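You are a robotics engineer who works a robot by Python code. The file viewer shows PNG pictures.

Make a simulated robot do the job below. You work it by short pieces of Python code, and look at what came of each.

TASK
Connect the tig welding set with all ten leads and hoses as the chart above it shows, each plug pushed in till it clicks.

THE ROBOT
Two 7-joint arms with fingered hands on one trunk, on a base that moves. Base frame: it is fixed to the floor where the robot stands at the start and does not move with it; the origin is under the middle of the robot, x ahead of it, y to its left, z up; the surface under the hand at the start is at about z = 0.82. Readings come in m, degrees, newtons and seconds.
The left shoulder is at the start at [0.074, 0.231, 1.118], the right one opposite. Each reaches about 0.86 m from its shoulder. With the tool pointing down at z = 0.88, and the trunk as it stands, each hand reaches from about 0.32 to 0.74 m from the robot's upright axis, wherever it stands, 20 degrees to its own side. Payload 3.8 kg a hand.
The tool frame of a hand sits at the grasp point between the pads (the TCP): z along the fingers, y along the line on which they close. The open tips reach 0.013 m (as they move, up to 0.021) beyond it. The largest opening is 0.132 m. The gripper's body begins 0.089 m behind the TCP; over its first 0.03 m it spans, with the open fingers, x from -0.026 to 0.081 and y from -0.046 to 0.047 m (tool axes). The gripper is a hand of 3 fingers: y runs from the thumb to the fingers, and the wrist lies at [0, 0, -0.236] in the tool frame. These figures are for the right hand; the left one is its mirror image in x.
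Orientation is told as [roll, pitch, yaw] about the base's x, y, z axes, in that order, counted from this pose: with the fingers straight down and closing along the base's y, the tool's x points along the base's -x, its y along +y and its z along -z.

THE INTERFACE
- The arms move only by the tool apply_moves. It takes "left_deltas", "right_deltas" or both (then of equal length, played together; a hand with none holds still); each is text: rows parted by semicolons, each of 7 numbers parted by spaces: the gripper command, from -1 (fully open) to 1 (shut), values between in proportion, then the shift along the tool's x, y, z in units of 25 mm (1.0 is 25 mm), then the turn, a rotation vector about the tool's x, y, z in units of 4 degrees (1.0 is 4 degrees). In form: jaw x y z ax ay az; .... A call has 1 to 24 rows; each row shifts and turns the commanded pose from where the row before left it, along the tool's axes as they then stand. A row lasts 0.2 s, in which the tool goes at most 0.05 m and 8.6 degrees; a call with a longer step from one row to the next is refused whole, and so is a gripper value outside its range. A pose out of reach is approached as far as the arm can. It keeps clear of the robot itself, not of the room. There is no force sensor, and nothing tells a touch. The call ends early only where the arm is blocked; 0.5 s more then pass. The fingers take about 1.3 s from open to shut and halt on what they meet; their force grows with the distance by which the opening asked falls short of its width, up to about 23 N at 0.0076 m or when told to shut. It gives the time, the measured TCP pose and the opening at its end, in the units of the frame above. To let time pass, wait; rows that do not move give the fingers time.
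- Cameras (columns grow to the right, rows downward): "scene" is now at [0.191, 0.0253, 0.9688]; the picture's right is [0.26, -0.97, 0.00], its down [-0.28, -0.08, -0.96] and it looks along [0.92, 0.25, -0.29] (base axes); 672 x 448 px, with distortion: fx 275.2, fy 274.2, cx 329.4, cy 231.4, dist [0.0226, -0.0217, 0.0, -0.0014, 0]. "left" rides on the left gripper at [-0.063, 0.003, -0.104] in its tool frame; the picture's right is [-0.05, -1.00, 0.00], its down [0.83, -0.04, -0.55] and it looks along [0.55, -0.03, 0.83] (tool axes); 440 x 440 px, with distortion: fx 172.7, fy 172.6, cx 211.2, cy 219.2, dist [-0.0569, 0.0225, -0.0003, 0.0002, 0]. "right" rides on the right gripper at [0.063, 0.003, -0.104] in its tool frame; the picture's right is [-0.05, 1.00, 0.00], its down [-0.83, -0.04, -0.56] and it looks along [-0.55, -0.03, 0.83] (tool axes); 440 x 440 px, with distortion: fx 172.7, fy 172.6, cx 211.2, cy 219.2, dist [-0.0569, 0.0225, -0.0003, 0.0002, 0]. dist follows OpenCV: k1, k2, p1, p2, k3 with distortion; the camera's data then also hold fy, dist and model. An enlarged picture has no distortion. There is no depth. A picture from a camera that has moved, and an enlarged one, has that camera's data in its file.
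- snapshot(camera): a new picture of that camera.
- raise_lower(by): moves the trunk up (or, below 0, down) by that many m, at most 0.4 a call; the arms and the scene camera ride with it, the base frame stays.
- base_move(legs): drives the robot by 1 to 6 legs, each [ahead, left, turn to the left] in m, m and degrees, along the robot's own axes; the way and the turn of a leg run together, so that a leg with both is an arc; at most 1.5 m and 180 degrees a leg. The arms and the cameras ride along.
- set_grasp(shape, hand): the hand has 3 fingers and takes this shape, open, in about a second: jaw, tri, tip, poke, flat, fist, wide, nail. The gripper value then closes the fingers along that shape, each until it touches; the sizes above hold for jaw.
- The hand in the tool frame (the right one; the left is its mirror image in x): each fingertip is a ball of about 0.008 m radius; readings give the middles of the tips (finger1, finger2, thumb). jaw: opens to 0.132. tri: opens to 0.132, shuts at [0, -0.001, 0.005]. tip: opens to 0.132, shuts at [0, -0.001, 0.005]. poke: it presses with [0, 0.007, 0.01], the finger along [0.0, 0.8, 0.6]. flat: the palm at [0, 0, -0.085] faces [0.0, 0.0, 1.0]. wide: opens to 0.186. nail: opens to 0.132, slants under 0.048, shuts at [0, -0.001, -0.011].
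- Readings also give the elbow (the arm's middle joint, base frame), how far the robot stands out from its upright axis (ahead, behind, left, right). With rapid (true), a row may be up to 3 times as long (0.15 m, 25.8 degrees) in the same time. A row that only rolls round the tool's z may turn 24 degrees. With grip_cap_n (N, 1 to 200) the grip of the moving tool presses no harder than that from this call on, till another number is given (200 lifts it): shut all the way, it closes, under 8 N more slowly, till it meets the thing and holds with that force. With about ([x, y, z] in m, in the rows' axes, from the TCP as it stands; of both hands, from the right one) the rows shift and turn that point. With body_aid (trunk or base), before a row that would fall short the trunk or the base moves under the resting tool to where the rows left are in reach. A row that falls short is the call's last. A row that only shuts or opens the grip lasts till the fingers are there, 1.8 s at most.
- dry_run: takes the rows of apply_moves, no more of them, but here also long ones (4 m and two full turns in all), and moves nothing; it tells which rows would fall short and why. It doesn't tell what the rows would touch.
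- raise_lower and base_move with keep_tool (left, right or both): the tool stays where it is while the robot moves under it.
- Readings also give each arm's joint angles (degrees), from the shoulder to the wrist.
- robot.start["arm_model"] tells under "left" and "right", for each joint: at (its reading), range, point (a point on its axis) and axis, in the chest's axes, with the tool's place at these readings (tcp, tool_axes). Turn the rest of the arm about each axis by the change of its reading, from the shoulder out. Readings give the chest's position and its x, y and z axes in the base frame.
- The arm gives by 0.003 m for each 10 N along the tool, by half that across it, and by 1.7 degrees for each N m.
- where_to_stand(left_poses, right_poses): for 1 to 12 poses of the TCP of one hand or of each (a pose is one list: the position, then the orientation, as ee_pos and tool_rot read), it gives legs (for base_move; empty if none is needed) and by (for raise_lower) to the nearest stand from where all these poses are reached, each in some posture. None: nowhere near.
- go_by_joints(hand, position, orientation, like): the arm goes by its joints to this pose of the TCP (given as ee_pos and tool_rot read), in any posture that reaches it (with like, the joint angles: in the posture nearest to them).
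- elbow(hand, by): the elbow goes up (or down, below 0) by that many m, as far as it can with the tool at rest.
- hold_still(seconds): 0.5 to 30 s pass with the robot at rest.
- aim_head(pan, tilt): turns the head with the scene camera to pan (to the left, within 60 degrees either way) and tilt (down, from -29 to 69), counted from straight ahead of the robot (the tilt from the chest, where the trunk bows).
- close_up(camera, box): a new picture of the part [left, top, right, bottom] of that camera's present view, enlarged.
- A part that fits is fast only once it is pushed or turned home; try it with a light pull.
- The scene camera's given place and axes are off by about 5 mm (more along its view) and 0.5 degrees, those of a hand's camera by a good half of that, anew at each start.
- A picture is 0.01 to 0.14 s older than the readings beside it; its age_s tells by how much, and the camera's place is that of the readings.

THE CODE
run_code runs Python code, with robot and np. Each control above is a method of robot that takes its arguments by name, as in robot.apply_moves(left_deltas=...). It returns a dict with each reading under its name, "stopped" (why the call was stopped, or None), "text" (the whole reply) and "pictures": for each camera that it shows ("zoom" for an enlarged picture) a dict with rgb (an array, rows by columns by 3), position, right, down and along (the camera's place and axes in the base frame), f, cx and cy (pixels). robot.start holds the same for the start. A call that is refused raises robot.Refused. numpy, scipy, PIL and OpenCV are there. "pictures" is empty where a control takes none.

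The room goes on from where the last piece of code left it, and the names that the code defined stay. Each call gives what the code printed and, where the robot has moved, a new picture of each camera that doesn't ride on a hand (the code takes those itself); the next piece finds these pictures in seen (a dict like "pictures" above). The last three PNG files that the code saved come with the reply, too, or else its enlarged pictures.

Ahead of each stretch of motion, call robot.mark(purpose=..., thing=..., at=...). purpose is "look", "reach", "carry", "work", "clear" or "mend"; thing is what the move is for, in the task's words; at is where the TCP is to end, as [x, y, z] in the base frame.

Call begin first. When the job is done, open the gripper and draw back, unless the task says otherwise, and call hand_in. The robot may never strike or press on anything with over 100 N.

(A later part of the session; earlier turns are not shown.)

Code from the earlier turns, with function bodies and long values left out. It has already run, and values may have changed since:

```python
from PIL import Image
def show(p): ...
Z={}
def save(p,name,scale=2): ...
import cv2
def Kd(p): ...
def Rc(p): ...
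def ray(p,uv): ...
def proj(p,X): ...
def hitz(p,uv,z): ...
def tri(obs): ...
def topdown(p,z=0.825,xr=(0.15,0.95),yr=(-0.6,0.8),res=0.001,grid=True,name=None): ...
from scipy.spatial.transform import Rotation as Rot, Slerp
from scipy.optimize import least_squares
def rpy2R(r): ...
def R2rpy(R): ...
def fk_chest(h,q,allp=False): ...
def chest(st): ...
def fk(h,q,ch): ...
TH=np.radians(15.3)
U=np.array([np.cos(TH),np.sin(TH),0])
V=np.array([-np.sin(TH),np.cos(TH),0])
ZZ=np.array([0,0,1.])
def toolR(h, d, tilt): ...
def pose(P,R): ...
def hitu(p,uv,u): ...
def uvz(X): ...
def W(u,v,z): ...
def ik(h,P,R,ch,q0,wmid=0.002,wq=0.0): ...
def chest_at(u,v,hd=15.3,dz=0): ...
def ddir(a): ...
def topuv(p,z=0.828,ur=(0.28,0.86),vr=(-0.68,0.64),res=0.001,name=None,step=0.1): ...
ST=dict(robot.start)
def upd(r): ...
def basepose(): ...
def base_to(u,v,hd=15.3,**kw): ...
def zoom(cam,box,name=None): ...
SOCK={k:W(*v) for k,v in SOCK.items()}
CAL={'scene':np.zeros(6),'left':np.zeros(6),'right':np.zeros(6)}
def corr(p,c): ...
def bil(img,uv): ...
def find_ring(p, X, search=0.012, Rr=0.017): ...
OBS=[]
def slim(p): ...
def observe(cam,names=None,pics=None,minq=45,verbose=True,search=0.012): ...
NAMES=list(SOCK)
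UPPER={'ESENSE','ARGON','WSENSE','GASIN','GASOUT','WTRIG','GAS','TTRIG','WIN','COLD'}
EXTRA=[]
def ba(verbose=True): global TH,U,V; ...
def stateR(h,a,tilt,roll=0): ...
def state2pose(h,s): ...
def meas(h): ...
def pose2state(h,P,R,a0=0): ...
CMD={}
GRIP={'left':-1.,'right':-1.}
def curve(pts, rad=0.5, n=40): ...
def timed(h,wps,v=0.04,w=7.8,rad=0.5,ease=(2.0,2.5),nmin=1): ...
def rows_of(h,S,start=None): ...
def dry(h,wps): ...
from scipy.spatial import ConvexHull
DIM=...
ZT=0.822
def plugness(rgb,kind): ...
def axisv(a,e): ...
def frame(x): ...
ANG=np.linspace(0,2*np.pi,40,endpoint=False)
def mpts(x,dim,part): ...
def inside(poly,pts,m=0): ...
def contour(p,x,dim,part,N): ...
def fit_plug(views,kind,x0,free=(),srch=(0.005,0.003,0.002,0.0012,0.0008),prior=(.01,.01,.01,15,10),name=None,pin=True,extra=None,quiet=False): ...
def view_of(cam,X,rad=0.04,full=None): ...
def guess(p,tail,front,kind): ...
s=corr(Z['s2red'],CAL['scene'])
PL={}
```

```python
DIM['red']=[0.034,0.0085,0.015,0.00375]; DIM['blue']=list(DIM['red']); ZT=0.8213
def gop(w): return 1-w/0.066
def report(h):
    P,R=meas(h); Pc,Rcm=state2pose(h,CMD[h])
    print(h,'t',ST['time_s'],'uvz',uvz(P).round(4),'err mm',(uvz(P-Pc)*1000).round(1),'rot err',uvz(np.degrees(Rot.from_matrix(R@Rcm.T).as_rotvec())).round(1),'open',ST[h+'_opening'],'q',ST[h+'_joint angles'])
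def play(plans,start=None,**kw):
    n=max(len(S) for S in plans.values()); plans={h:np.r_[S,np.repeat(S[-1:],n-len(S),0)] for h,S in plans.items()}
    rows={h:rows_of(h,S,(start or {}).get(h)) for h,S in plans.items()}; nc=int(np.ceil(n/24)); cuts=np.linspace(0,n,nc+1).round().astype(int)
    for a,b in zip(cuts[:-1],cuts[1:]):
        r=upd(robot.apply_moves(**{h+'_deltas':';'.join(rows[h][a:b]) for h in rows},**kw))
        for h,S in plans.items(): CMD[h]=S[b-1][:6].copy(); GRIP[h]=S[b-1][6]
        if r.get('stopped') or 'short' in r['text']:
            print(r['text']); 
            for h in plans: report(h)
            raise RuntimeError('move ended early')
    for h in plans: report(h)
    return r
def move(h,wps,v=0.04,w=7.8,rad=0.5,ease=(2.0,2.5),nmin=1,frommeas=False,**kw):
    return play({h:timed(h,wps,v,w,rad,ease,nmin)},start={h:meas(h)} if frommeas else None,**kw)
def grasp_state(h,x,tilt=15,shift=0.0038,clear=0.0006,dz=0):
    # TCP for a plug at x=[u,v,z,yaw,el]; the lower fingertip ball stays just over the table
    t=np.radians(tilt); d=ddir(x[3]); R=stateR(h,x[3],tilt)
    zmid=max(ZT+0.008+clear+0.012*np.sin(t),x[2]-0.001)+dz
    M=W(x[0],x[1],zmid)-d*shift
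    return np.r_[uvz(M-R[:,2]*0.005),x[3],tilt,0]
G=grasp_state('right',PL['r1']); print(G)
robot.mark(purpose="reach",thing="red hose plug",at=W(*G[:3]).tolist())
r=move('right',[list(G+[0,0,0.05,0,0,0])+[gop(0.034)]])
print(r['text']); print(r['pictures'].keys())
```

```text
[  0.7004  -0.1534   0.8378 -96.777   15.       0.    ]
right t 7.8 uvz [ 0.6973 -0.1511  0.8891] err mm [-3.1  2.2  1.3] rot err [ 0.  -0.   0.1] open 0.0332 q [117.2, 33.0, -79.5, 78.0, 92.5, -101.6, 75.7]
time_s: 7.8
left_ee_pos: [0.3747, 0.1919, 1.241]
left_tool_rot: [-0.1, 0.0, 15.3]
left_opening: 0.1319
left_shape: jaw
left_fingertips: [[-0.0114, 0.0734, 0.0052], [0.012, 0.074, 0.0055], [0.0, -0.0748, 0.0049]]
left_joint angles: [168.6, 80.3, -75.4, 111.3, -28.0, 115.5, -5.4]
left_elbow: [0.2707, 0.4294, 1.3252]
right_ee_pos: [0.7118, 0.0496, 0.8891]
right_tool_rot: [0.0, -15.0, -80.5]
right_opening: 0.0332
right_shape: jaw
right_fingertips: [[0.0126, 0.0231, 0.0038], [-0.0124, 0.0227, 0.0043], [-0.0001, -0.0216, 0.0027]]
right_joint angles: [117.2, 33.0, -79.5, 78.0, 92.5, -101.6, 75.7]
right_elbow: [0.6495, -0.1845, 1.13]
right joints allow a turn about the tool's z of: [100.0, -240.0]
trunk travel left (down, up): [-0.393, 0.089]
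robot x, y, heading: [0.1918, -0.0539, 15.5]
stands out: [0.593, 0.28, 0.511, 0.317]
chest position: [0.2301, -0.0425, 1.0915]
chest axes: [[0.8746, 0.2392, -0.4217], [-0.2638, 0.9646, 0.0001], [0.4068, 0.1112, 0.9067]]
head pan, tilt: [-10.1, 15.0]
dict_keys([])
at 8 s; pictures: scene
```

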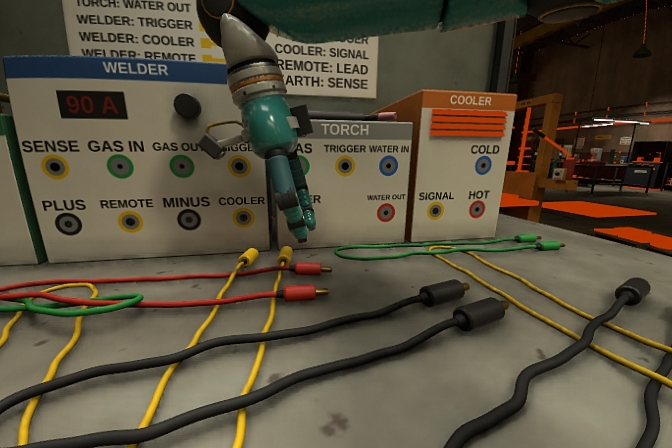

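```python
R3=robot.snapshot(camera='right')['pictures']['right']; save(R3,'a.png')
observe('right'); observe('scene',verbose=False); ba()
P,R=meas('right')
a=view_of('scene',P+R[:,2]*-0.09,0.16)
im=a['rgb'].copy()
for t in ST['right_fingertips']:
    c=proj(a,P+R@np.array(t)); rr=0.008*a['f']/((P-a['position'])@a['along']); cv2.circle(im,tuple(int(round(v)) for v in c),int(round(rr)),(255,255,0),1)
save(im,'b.png',2)
vs=[view_of(c,W(*PL['r1'][:3])) for c in('scene','right')]
PL['r1'],dm=fit_plug(vs,'red',PL['r1'],name='c.png')
```

```text
right POWER dv,dz mm [-0.1  0.9] R 16.5 72
scene [-1.  -1.9 -5.3] [ 0.29 -0.2  -0.11] sd [1.4 2.2 1.2]
left [0. 0. 0.] [-0.  0.  0.] sd [2.5 2.5 3.5]
right [-0.8  0.2  1.7] [-0.01 -0.09  0.09] sd [1.2 1.7 2.4]
angle 16.23 u,z [0.8082 0.8818 0.962 ] sd [1.2 2.5 2.6] rms mm 0.08
last views [[-0.04  0.09 -0.15 -0.03  0.01  0.05]
 [-0.01 -0.02  0.01  0.   -0.   -0.  ]
 [-0.    0.03  0.05 -0.01 -0.   -0.  ]]
red uvz [ 0.7    -0.1596  0.8309] yaw,el [-96.5  -3.7] n [70, 35, 93, 24] inl 0.85 offs [[-0.6, -0.4], [-0.1, -0.0]] dim
at 8 s; pictures: a.png, b.png, c.png
```

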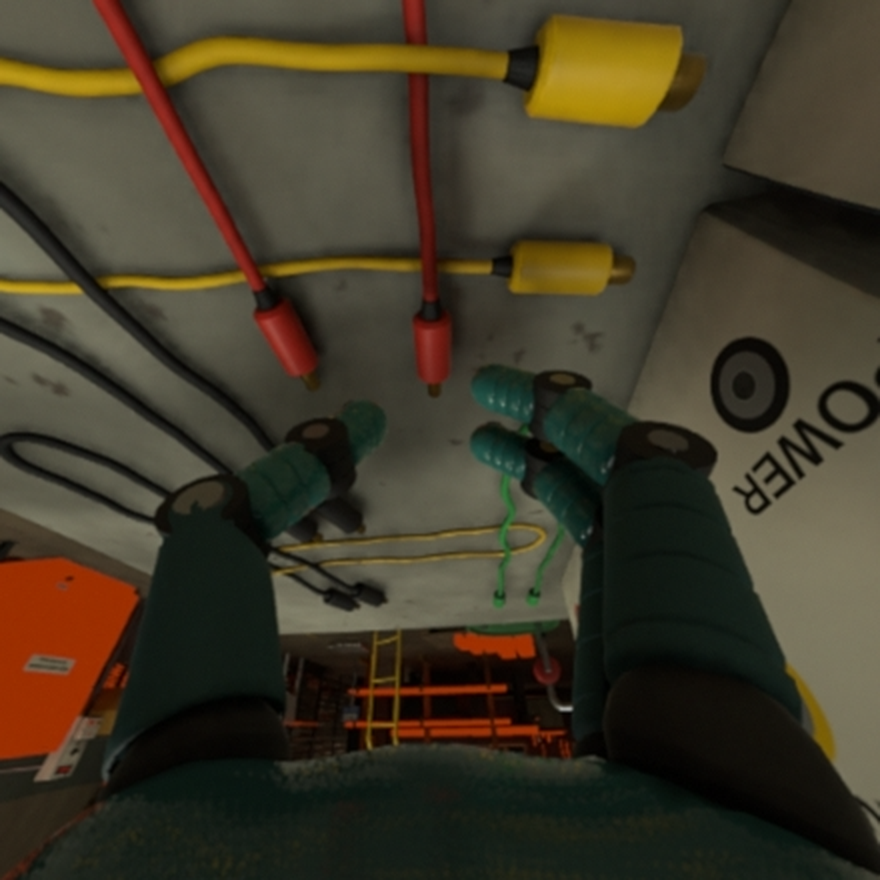

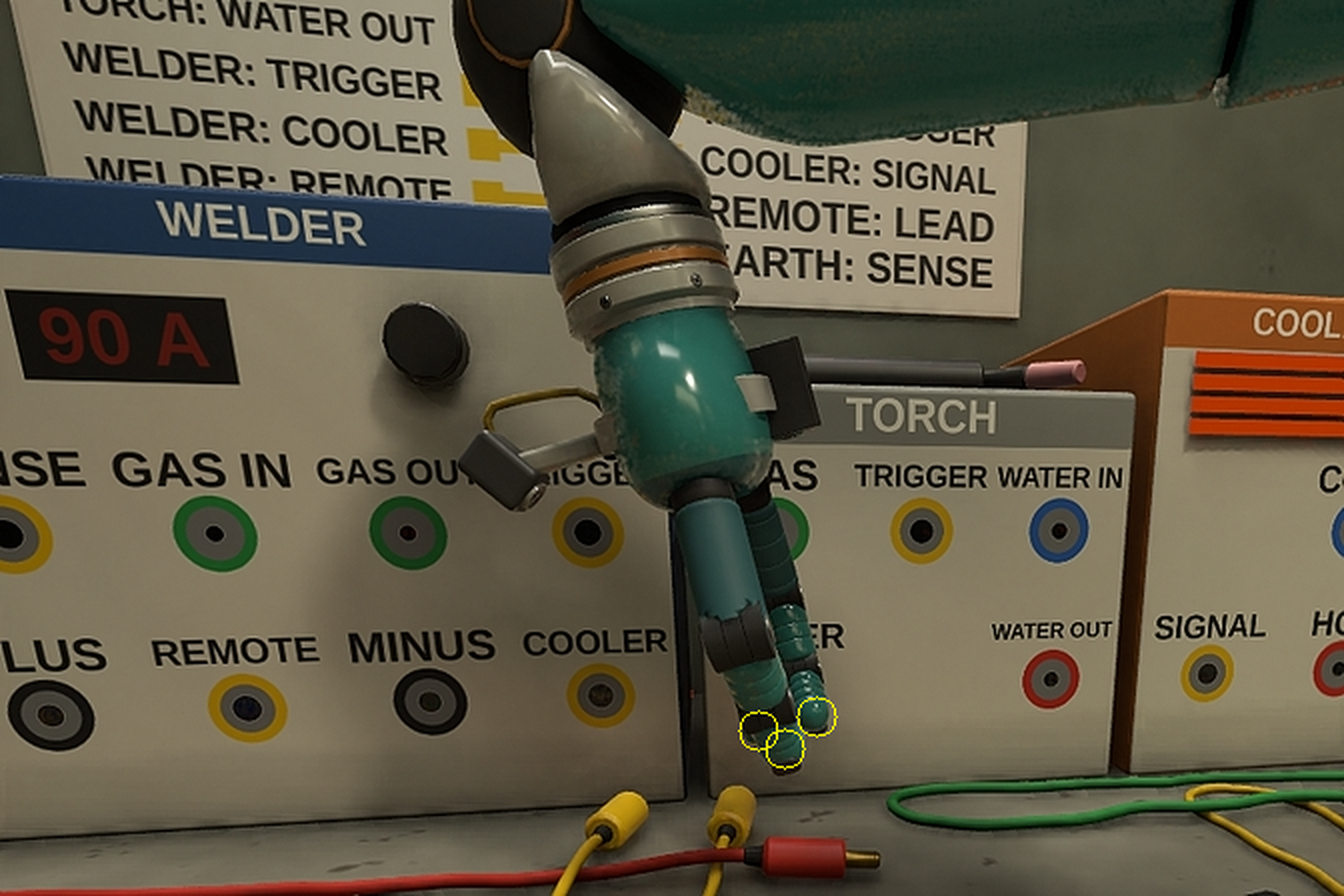

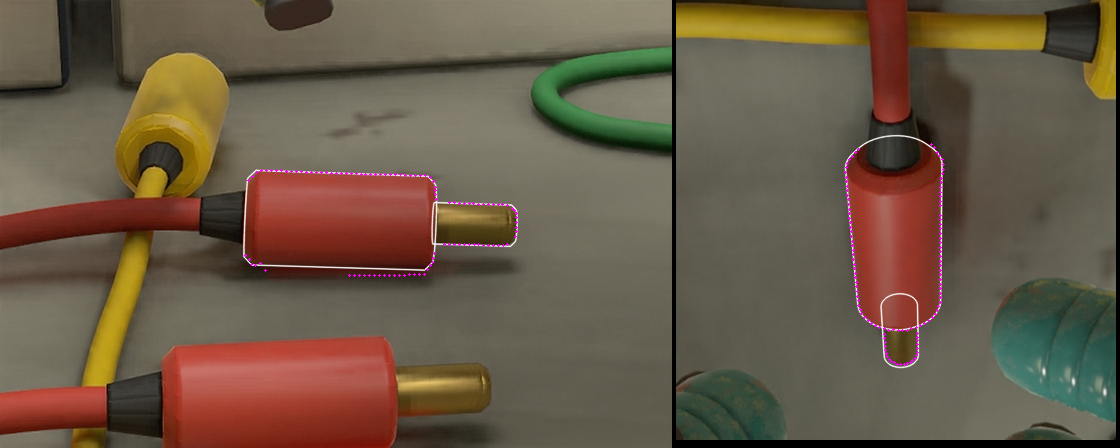

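```python
P,R=meas('right')
ims=[]
for cam in('right','scene'):
    a=view_of(cam,P,0.04); im=np.clip(255*(a['rgb']/255.)**0.7,0,255).astype(np.uint8)
    for t in ST['right_fingertips']:
        X=P+R@np.array(t); c=proj(a,X); rr=0.008*a['f']/((X-a['position'])@a['along']); cv2.circle(im,tuple(int(round(v)) for v in c),int(round(rr)),(255,255,0),1)
    save(im,cam+'.png',2)
```

```text
at 8 s; pictures: right.png, scene.png
```

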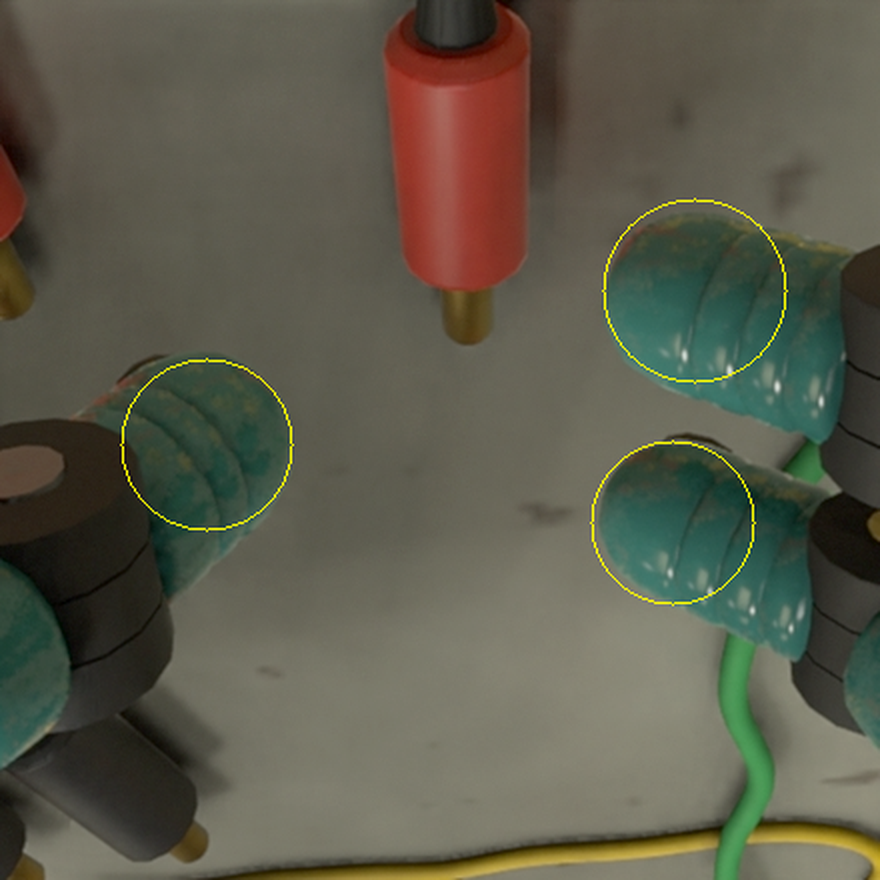

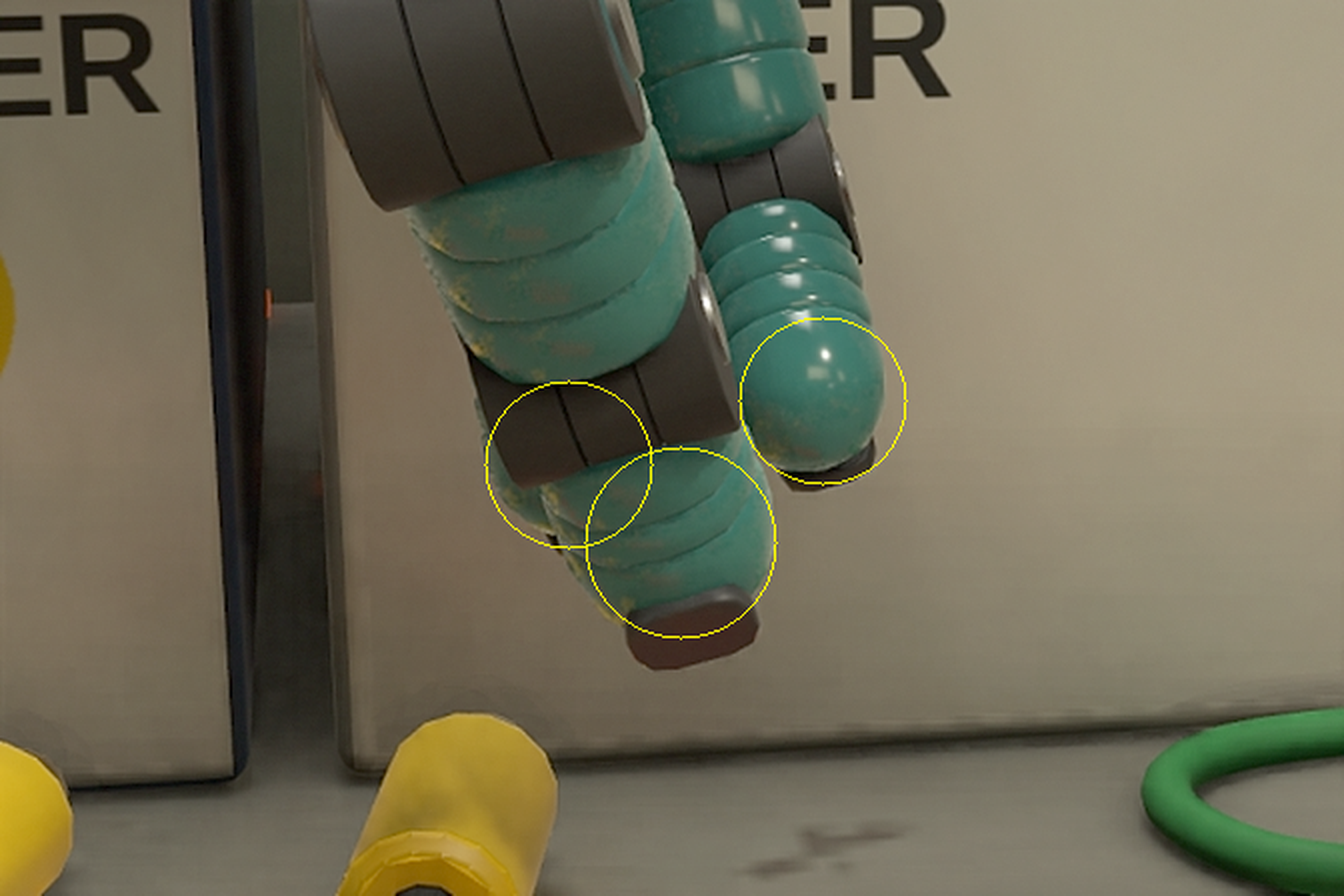

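```python
def grasp_state(h,x,tilt=12,shift=0.0036,low=0.0085,zt=None):
    t=np.radians(tilt); d=ddir(x[3]); R=stateR(h,x[3],tilt); zt=ZT if zt is None else zt
    zmid=max(zt+low+0.0122*np.sin(t),x[2]-0.0005)
    M=W(x[0],x[1],zmid)-d*shift
    return np.r_[uvz(M-R[:,2]*0.004),x[3],tilt,0]
ZT=SOCK['POWER'][2]-0.06; print(ZT)
G=grasp_state('right',PL['r1']); print(G)
CMD['right']=pose2state('right',*meas('right'),a0=-96)
r=move('right',[list(G)+[gop(0.030)]],v=0.02)
print(ST['right_fingertips'])
def pair(h,X=None,rad=0.05,name='pair.png'):
    X=meas(h)[0] if X is None else X
    ims=[np.clip(255*(view_of(c,X,rad)['rgb']/255.)**0.7,0,255).astype(np.uint8) for c in('scene',h)]
    H=max(i.shape[0] for i in ims); save(np.concatenate([np.pad(i,((0,H-i.shape[0]),(0,4),(0,0))) for i in ims],1),name,1.3)
pair('right')
def inhand(h,x):
    P,R=meas(h); C,d,_,_=frame(x); return R.T@(C-P),R.T@d
vs=[view_of(c,W(*PL['r1'][:3])) for c in('scene','right')]
x,dm=fit_plug(vs,'red',PL['r1'],name='c.png'); print(inhand('right',x))
```

```text
0.8217770520978178
[  0.7005  -0.1552   0.8367 -96.5413  12.       0.    ]
right t 9.3 uvz [ 0.7033 -0.155   0.8365] err mm [ 2.8  0.2 -0.2] rot err [-0.  -0.3 -0.1] open 0.0282 q [111.7, 33.7, -81.1, 79.1, 88.7, -94.6, 75.1]
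[[0.0121, 0.022, 0.0051], [-0.0121, 0.0237, 0.006], [0.0003, -0.0237, 0.0058]]
red uvz [ 0.7003 -0.1609  0.8306] yaw,el [-96.7  -3.9] n [28, 26, 93, 18] inl 0.9 offs [[-0.2, -0.6], [-0.1, -0.1]] dim 
(array([-0.0048, -0.0023,  0.0071]), array([-0.9618, -0.0003,  0.2737]))
at 9 s; pictures: scene, pair.png, c.png
```

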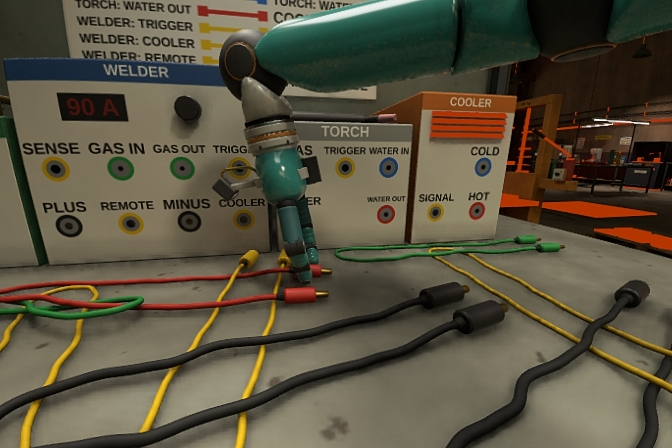

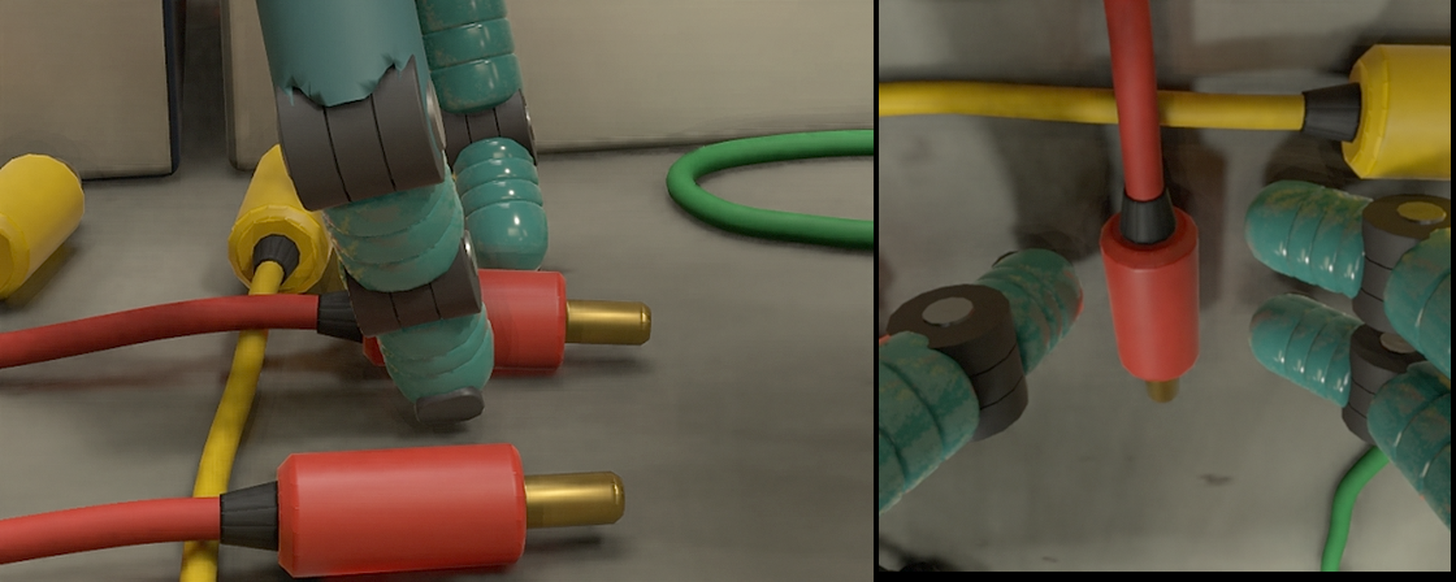

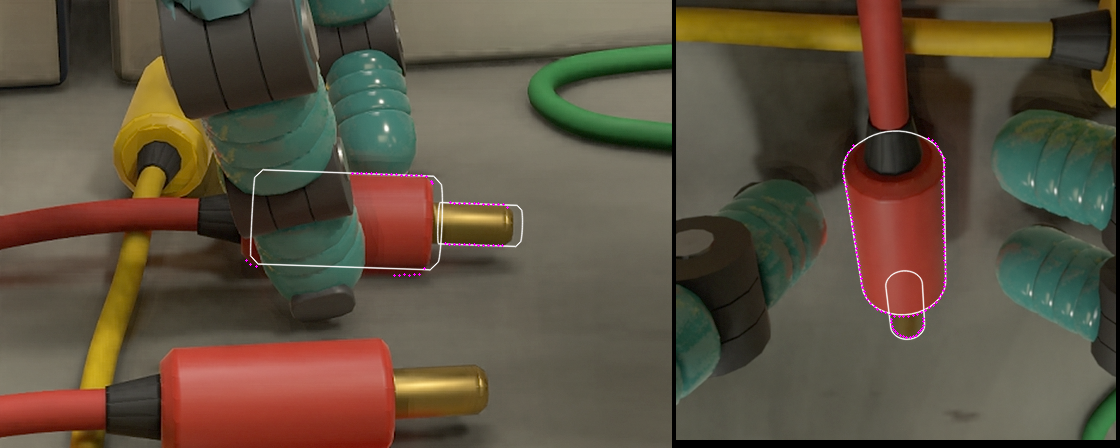

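```python
OFF={'right':np.zeros(3),'left':np.zeros(3)}
r=move('right',[list(CMD['right']+[-0.0024,0,0,0,0,0])+[GRIP['right']]],nmin=1)
def grip(h,g,**kw):
    S=np.array([np.r_[CMD[h],g]]); return play({h:S},**kw)
r=grip('right',1.0); print(ST['right_fingertips'])
pair('right')
vs=[view_of(c,W(*PL['r1'][:3])) for c in('scene','right')]
x,dm=fit_plug(vs,'red',PL['r1'],name='c.png'); print(inhand('right',x))
```

```text
right t 9.9 uvz [ 0.7015 -0.1544  0.8362] err mm [ 3.4  0.8 -0.5] rot err [ 0.  -0.5 -0.1] open 0.0301 q [111.7, 34.0, -81.0, 79.9, 88.6, -94.6, 75.8]
right t 11.2 uvz [ 0.7018 -0.155   0.8364] err mm [ 3.7  0.2 -0.3] rot err [-0.1 -0.5 -0.4] open 0.0139 q [111.7, 34.0, -81.0, 79.8, 88.6, -94.6, 75.8]
[[0.0122, 0.016, 0.0053], [-0.0119, 0.0167, 0.0045], [-0.0004, -0.015, 0.0047]]
red uvz [ 0.7022 -0.1604  0.8312] yaw,el [-94.   -3.1] n [25, 27, 88, 18] inl 0.89 offs [[-0.8, 0.2], [0.0, 0.1]] dim 
(array([-0.0041,  0.001 ,  0.0062]), array([-0.9641,  0.05  ,  0.2608]))
at 11 s; pictures: scene, pair.png, c.png
```

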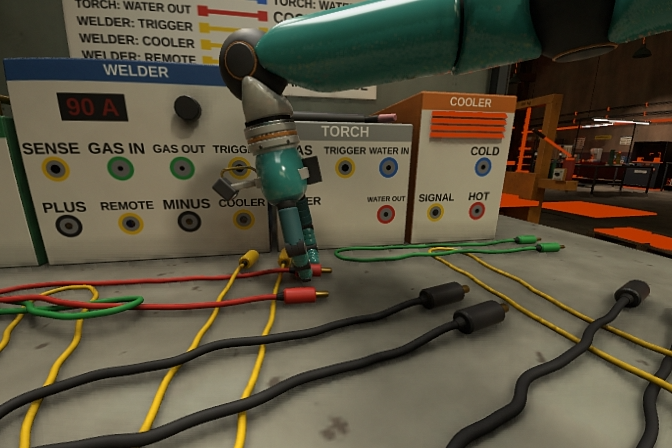

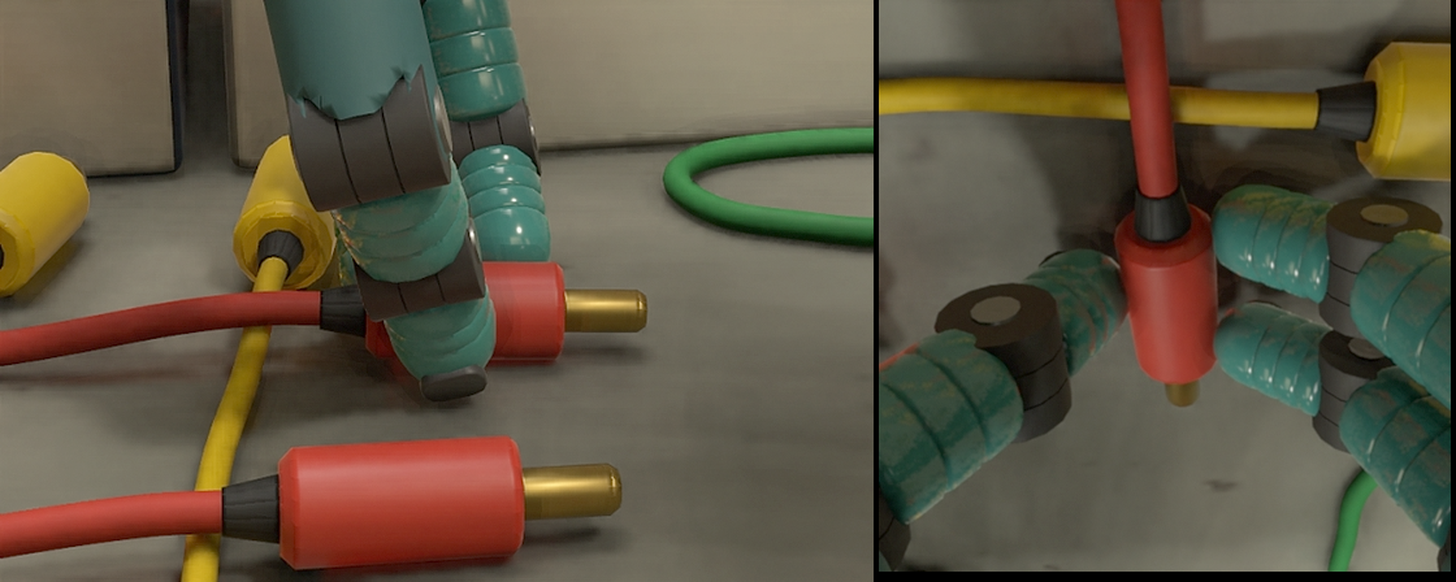

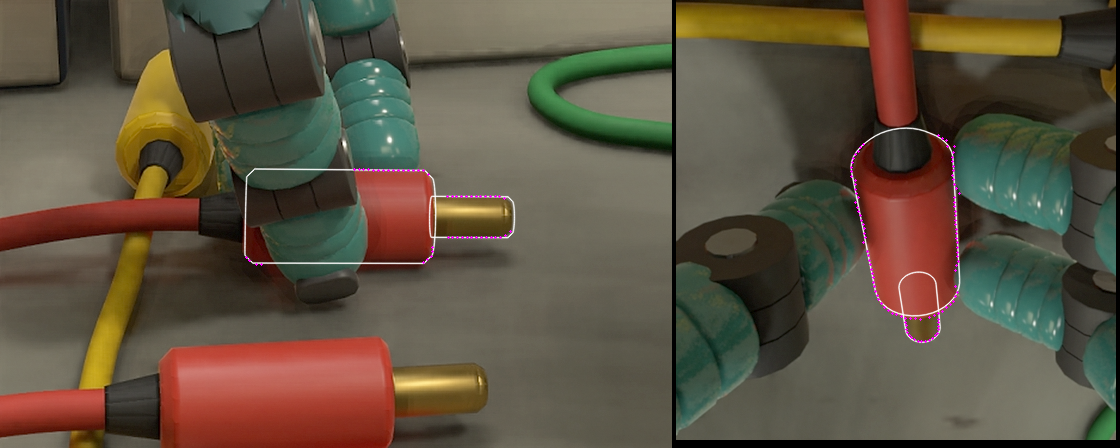

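```python
HELD={}
def sync(h): CMD[h]=pose2state(h,*meas(h),a0=CMD[h][3] if h in CMD else 0)
def ins_state(h,sock,gap,roll=0,X=None):
    kind,c,d=HELD[h]; Lb,rb,Lp,rp=DIM[kind]
    s=least_squares(lambda y:stateR(h,y[0],y[1],roll)@d-U,[0,12]).x; R=stateR(h,s[0],s[1],roll)
    X=SOCK[sock] if X is None else X
    return np.r_[uvz(X-gap*U-R@(c+d*(Lb/2+Lp))),s[0],s[1],roll]
def held_x(h):
    kind,c,d=HELD[h]; P,R=meas(h); dd=uvz(R@d); return np.r_[uvz(P+R@c),np.degrees(np.arctan2(dd[1],dd[0])),np.degrees(np.arcsin(dd[2]))]
HELD['right']=('red',*inhand('right',x))
sync('right')
I=ins_state('right','WOUT',0.02); print(I)
robot.mark(purpose="carry",thing="red hose plug to TORCH: WATER OUT",at=W(*ins_state('right','WOUT',0)[:3]).tolist())
r=move('right',[[0.70,-0.20,0.862,-85,12,0],[0.715,-0.305,I[2],-10,I[4],0],I])
print(ST['right_fingertips'])
o=observe('right'); observe('scene',verbose=False); ba()
x0=held_x('right'); vs=[view_of(c,W(*x0[:3])+0.01*U,0.045) for c in('scene','right')]
x,dm=fit_plug(vs,'red',x0,name='c.png',prior=(.003,.003,.003,6,6)); print(inhand('right',x))
pair('right',W(*x[:3])+0.02*U,0.07)
```

```text
[ 0.7505 -0.3104  0.8866 -2.8667 15.137   0.    ]
right t 14.7 uvz [ 0.7506 -0.3117  0.8865] err mm [ 0.1 -1.3 -0.1] rot err [-0.1  0.6  0.4] open 0.0129 q [107.8, 66.9, -77.5, 100.2, 83.4, -78.1, -29.3]
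[[0.0116, 0.0141, 0.0048], [-0.012, 0.0142, 0.0042], [-0.0003, -0.0123, 0.0028]]
right POWER dv,dz mm [-0.4 -0.2] R 16.71 72
right WIN dv,dz mm [-1.5  0.3] R 16.73 50
right WOUT dv,dz mm [-1.5 -0.2] R 16.68 67
right HOT dv,dz mm [-2.2 -0.1] R 16.69 72
scene [-1.  -1.5 -4.8] [ 0.24 -0.12 -0.1 ] sd [1.1 1.6 0.8]
left [ 0. -0.  0.] [-0.  0. -0.] sd [2.5 2.5 3.5]
right [ 0.1 -0.3  2.9] [-0.04 -0.22  0.21] sd [0.8 1.3 1.2]
angle 16.13 u,z [0.8086 0.8809 0.9612] sd [0.7 1.7 1.7] rms mm 0.07
last views [[ 0.03  0.02  0.07 -0.01  0.    0.  ]
 [ 0.22 -0.05  0.12  0.    0.   -0.02]
 [ 0.01  0.01 -0.03 -0.    0.    0.  ]]
red uvz [ 0.7568 -0.3085  0.879 ] yaw,el [-1.6 -1.1] n [46, 0, 59, 16] inl 0.91 offs [[0.2, -0.7], [0.1, -0.2]] dim 
(array([-0.0036,  0.0022,  0.0087]), array([-0.9629,  0.0128,  0.2694]))
at 15 s; pictures: scene, c.png, pair.png
```

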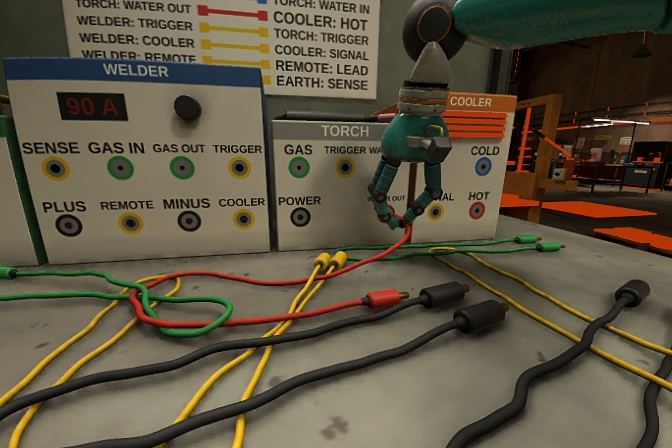

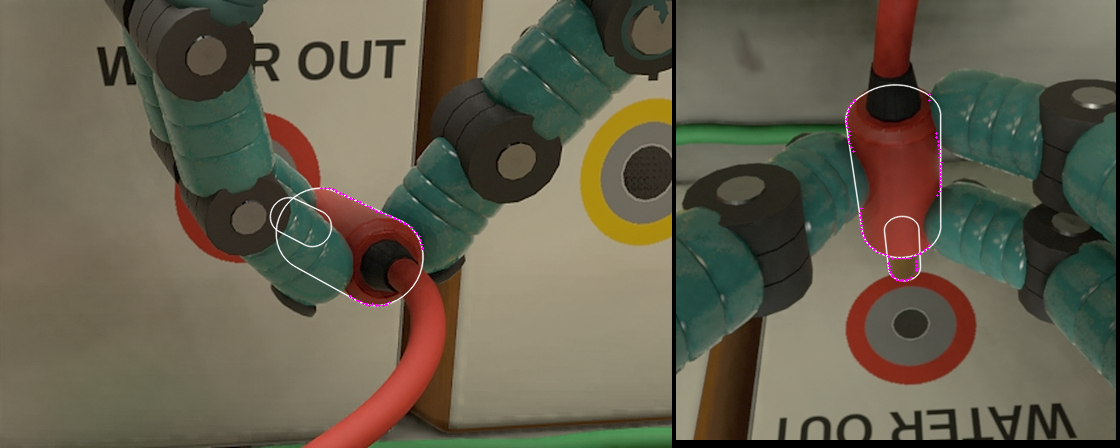

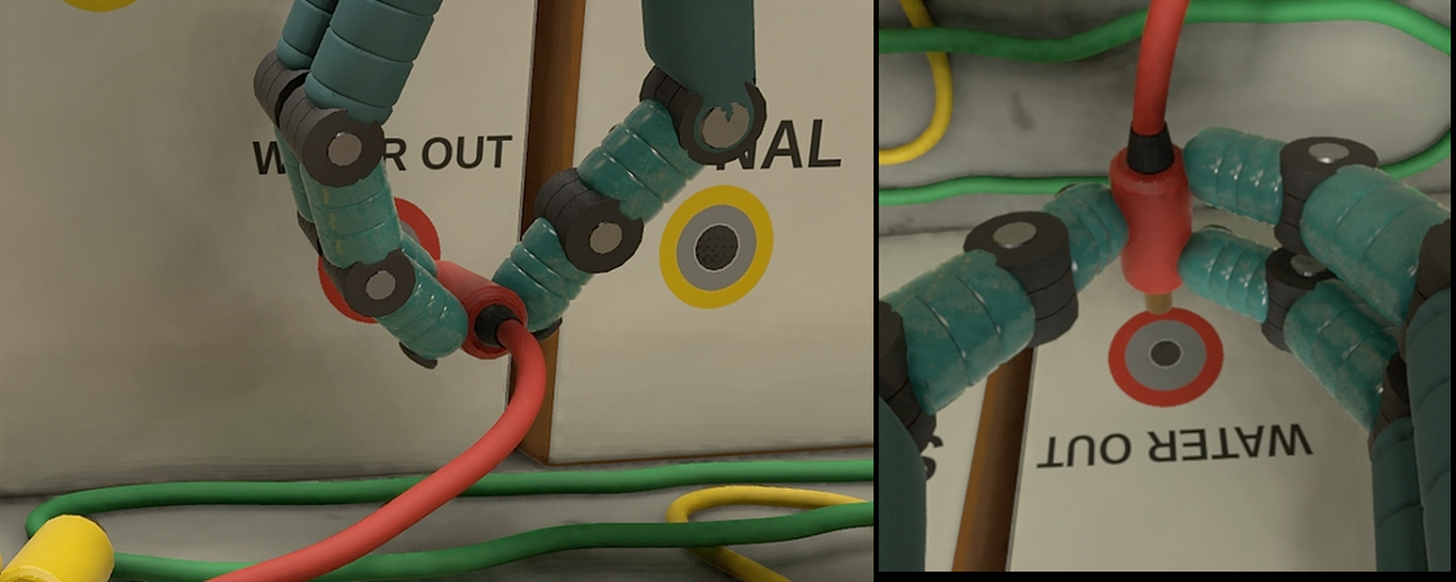

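```python
def measure_ins(h,sock,name='c.png',scene=True):
    kind=HELD[h][0]; x0=held_x(h); Lb,rb,Lp,rp=DIM[kind]
    full=robot.snapshot(camera=h)['pictures'][h]
    vs=[view_of(h,W(*x0[:3])+0.008*U,0.04,full)]
    if scene: vs.append(view_of('scene',W(*x0[:3])+0.01*U,0.045))
    x,_=fit_plug(vs,kind,x0,name=name,prior=(.003,.003,.003,6,6),srch=(0.004,0.003,0.002,0.0012,0.0008))
    HELD[h]=(kind,*inhand(h,x)); X=None
    if sock:
        r=find_ring(view_of(h,SOCK[sock],0.028,full),SOCK[sock],0.005)
        X=r[3] if r and r[2]>=25 and abs(r[1]-0.0167)<0.0006 else SOCK[sock]
        C,d,_,_=frame(x); tip=C+d*(Lb/2+Lp)
        print('ring',None if r is None else (round(r[1]*1000,2),r[2]),'vs model',(uvz(X-SOCK[sock])*1000).round(1),'| tip-socket mm',(uvz(tip-X)*1000).round(1),'in hand',(HELD[h][1]*1000).round(1),HELD[h][2].round(3))
    return x,X
x,X=measure_ins('right','WOUT')
sync('right'); I=ins_state('right','WOUT',0.003,X=X); print(I)
r=move('right',[I],v=0.012)
print(ST['right_fingertips'])
x,X=measure_ins('right','WOUT',name='d.png')
```

```text
red uvz [ 0.7568 -0.3085  0.879 ] yaw,el [-1.8 -1.2] n [57, 17, 46, 0] inl 0.92 offs [[0.1, -0.2], [0.2, -0.6]] dim 
ring (np.float64(16.6), 67) vs model [-0.  -0.2  0.1] | tip-socket mm [-19.9  -0.2  -2.7] in hand [-3.5  2.2  8.6] [-0.963  0.009  0.271]
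[ 0.7679 -0.3114  0.8884 -0.5283 15.7099  0.    ]
right t 15.9 uvz [ 0.768  -0.3102  0.887 ] err mm [ 0.   1.3 -1.4] rot err [-0.  -0.1 -0.1] open 0.013 q [107.9, 65.9, -78.2, 97.4, 82.8, -76.2, -32.6]
[[0.0116, 0.0141, 0.0048], [-0.012, 0.0142, 0.0042], [-0.0003, -0.0123, 0.0028]]
red uvz [ 0.7731 -0.308   0.8794] yaw,el [0.  0.4] n [53, 18, 29, 0] inl 0.88 offs [[0.1, -0.1], [0.5, -0.7]] dim 
ring (np.float64(16.63), 49) vs model [-0.   0.4 -0. ] | tip-socket mm [-3.6  0.7 -1.3] in hand [-2.8  2.3  8.7] [-0.964  0.012  0.266]
at 16 s; pictures: scene, c.png, d.png
```

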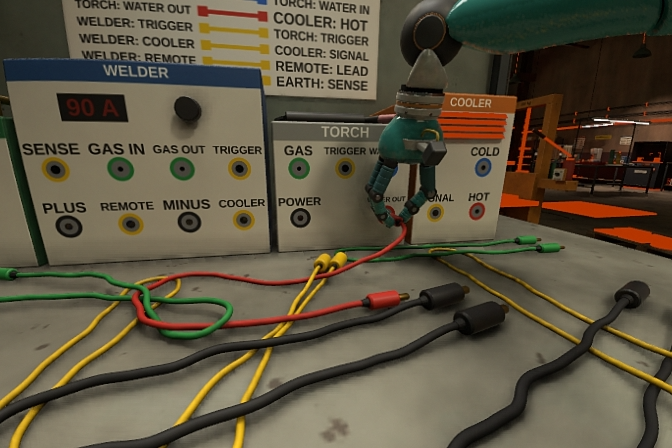

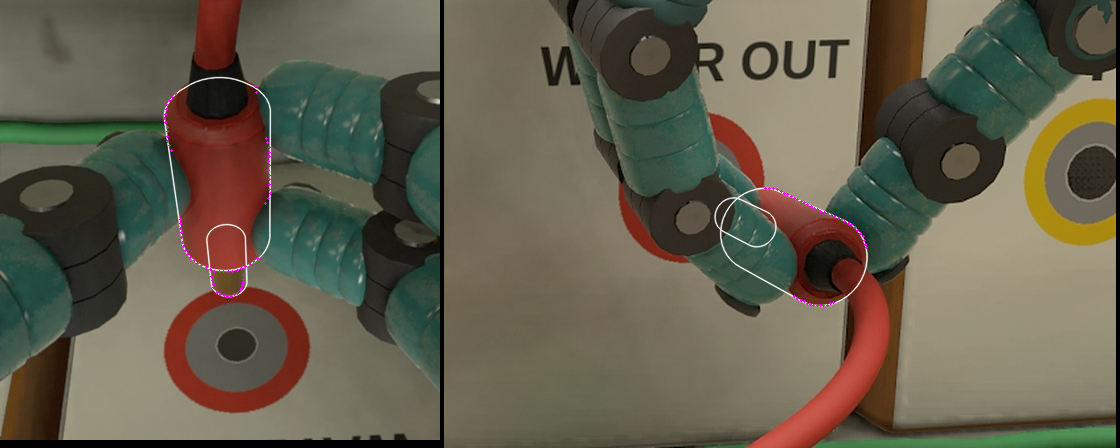

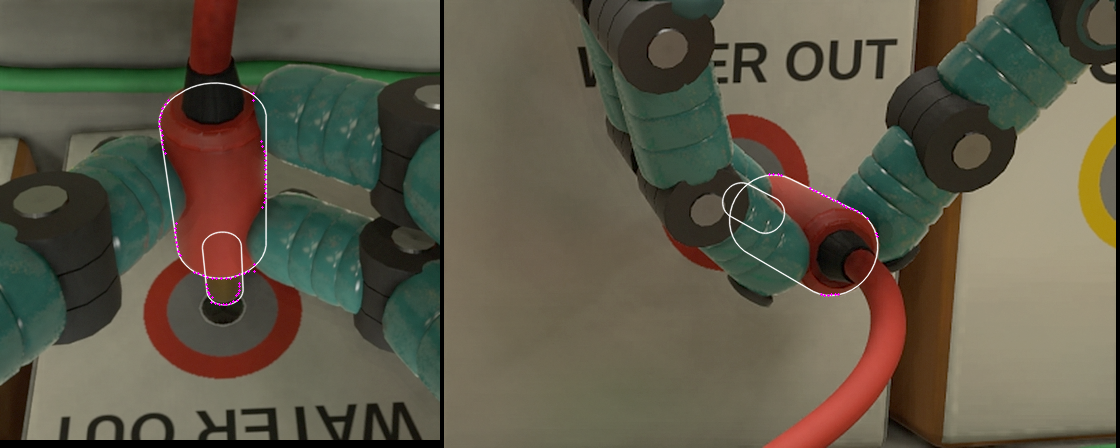

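```python
def tip_err(h,x,X):
    Lb,rb,Lp,rp=DIM[HELD[h][0]]; C,d,_,_=frame(x); return uvz(C+d*(Lb/2+Lp)-X)
e=tip_err('right',x,X); c=CMD['right'].copy()
a=c+[-e[0]-0.001,-e[1],-e[2],0,0,0]; b=a+[0.001+0.015+0.002,0,0,0,0,0]
robot.mark(purpose="work",thing="red hose plug into TORCH: WATER OUT",at=W(*b[:3]).tolist())
r=move('right',[a,b],v=0.004,rad=0.2,ease=(1,1))
print(ST['right_fingertips'])
x,X=measure_ins('right','WOUT',name='d.png')
pair('right',SOCK['WOUT']-0.015*U,0.04)
```

```text
right t 17.8 uvz [ 0.7835 -0.3111  0.888 ] err mm [-5.   1.  -1.7] rot err [0.1 0.3 0.1] open 0.0128 q [108.0, 63.8, -77.8, 92.1, 83.8, -76.4, -36.3]
[[0.0125, 0.0146, 0.0041], [-0.012, 0.0142, 0.0042], [-0.0003, -0.0123, 0.0028]]
red uvz [ 0.7874 -0.3091  0.8809] yaw,el [ 0.3 -1. ] n [54, 0, 29, 0] inl 0.9 offs [[0.0, -0.1], [0.3, -0.8]] dim 
ring (np.float64(16.79), 27) vs model [-0.   0.3 -1. ] | tip-socket mm [10.8 -0.2  0.4] in hand [-1.9  2.   7.9] [-0.959  0.012  0.282]
at 18 s; pictures: scene, d.png, pair.png
```

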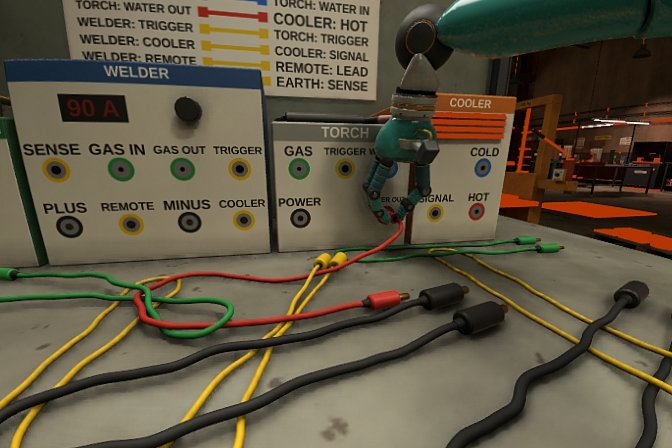

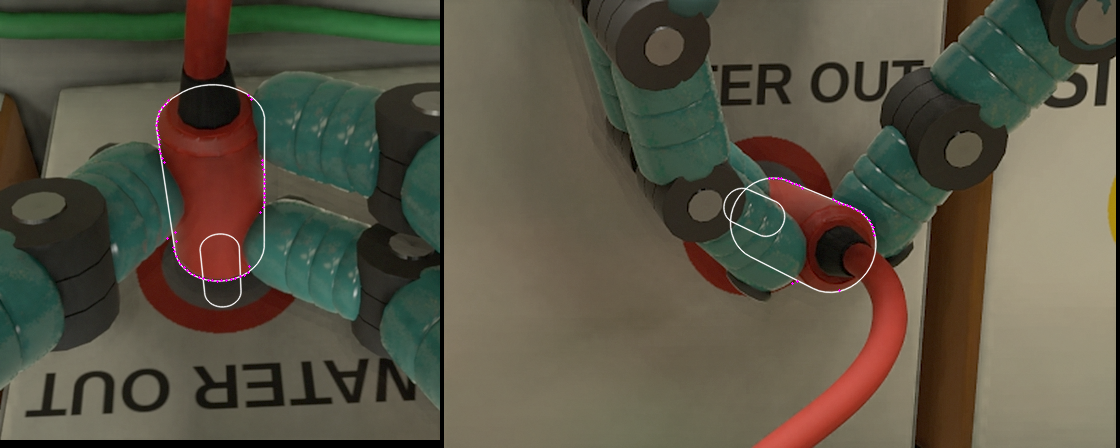

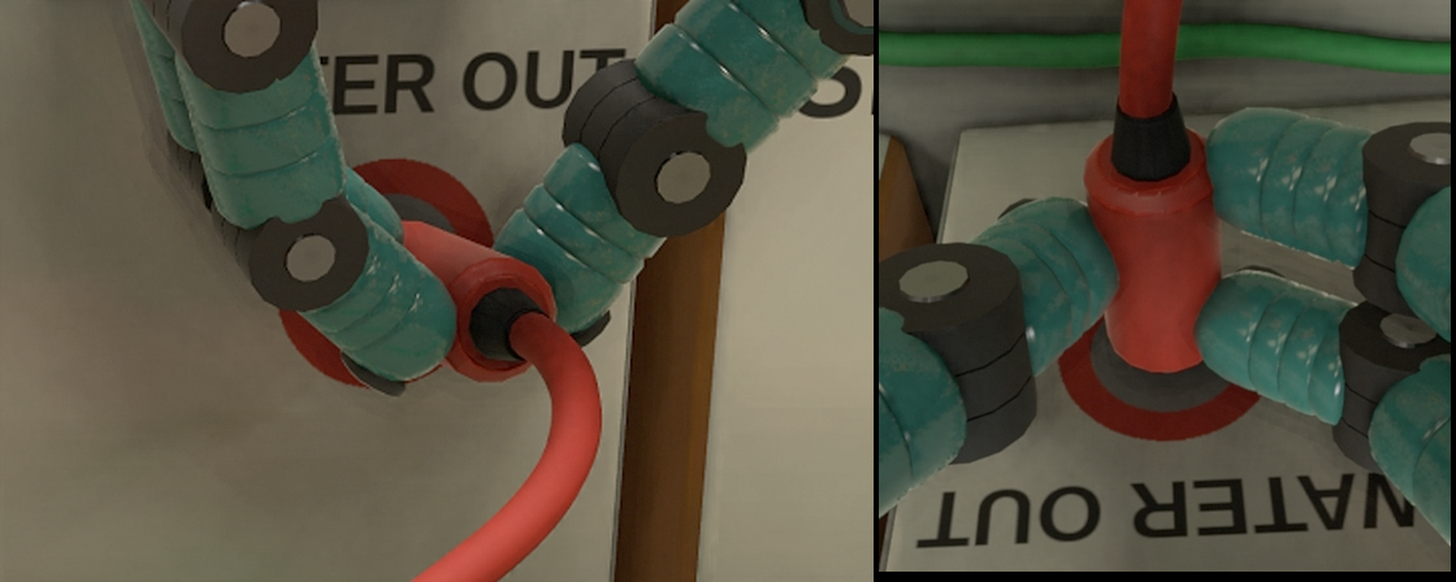

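```python
r=move('right',[CMD['right']+[0.003,0,0,0,0,0]],v=0.002,ease=(1,1))
print(ST['right_fingertips'],ST['chest position'],ST['chest axes'])
x,X=measure_ins('right','WOUT',name='d.png')
pair('right',SOCK['WOUT']-0.015*U,0.04)
```

```text
right t 18.8 uvz [ 0.7876 -0.3108  0.8882] err mm [-3.9  1.4 -1.5] rot err [0.1 0.3 0.1] open 0.0127 q [108.0, 63.4, -77.8, 91.1, 83.8, -76.4, -36.9]
[[0.0125, 0.0146, 0.0041], [-0.012, 0.0142, 0.0042], [0.0006, -0.0118, 0.0042]] [0.2262, -0.0419, 1.0946] [[0.8775, 0.2399, -0.4151], [-0.2639, 0.9646, -0.0003], [0.4004, 0.1098, 0.9098]]
red uvz [ 0.7912 -0.3084  0.8813] yaw,el [ 0.4 -0.8] n [54, 0, 33, 0] inl 0.94 offs [[0.1, -0.0], [0.8, -0.3]] dim 
ring (np.float64(17.02), 24) vs model [0. 0. 0.] | tip-socket mm [14.6  0.9 -0.1] in hand [-1.6  2.4  7.6] [-0.96   0.014  0.279]
at 19 s; pictures: scene, d.png, pair.png
```

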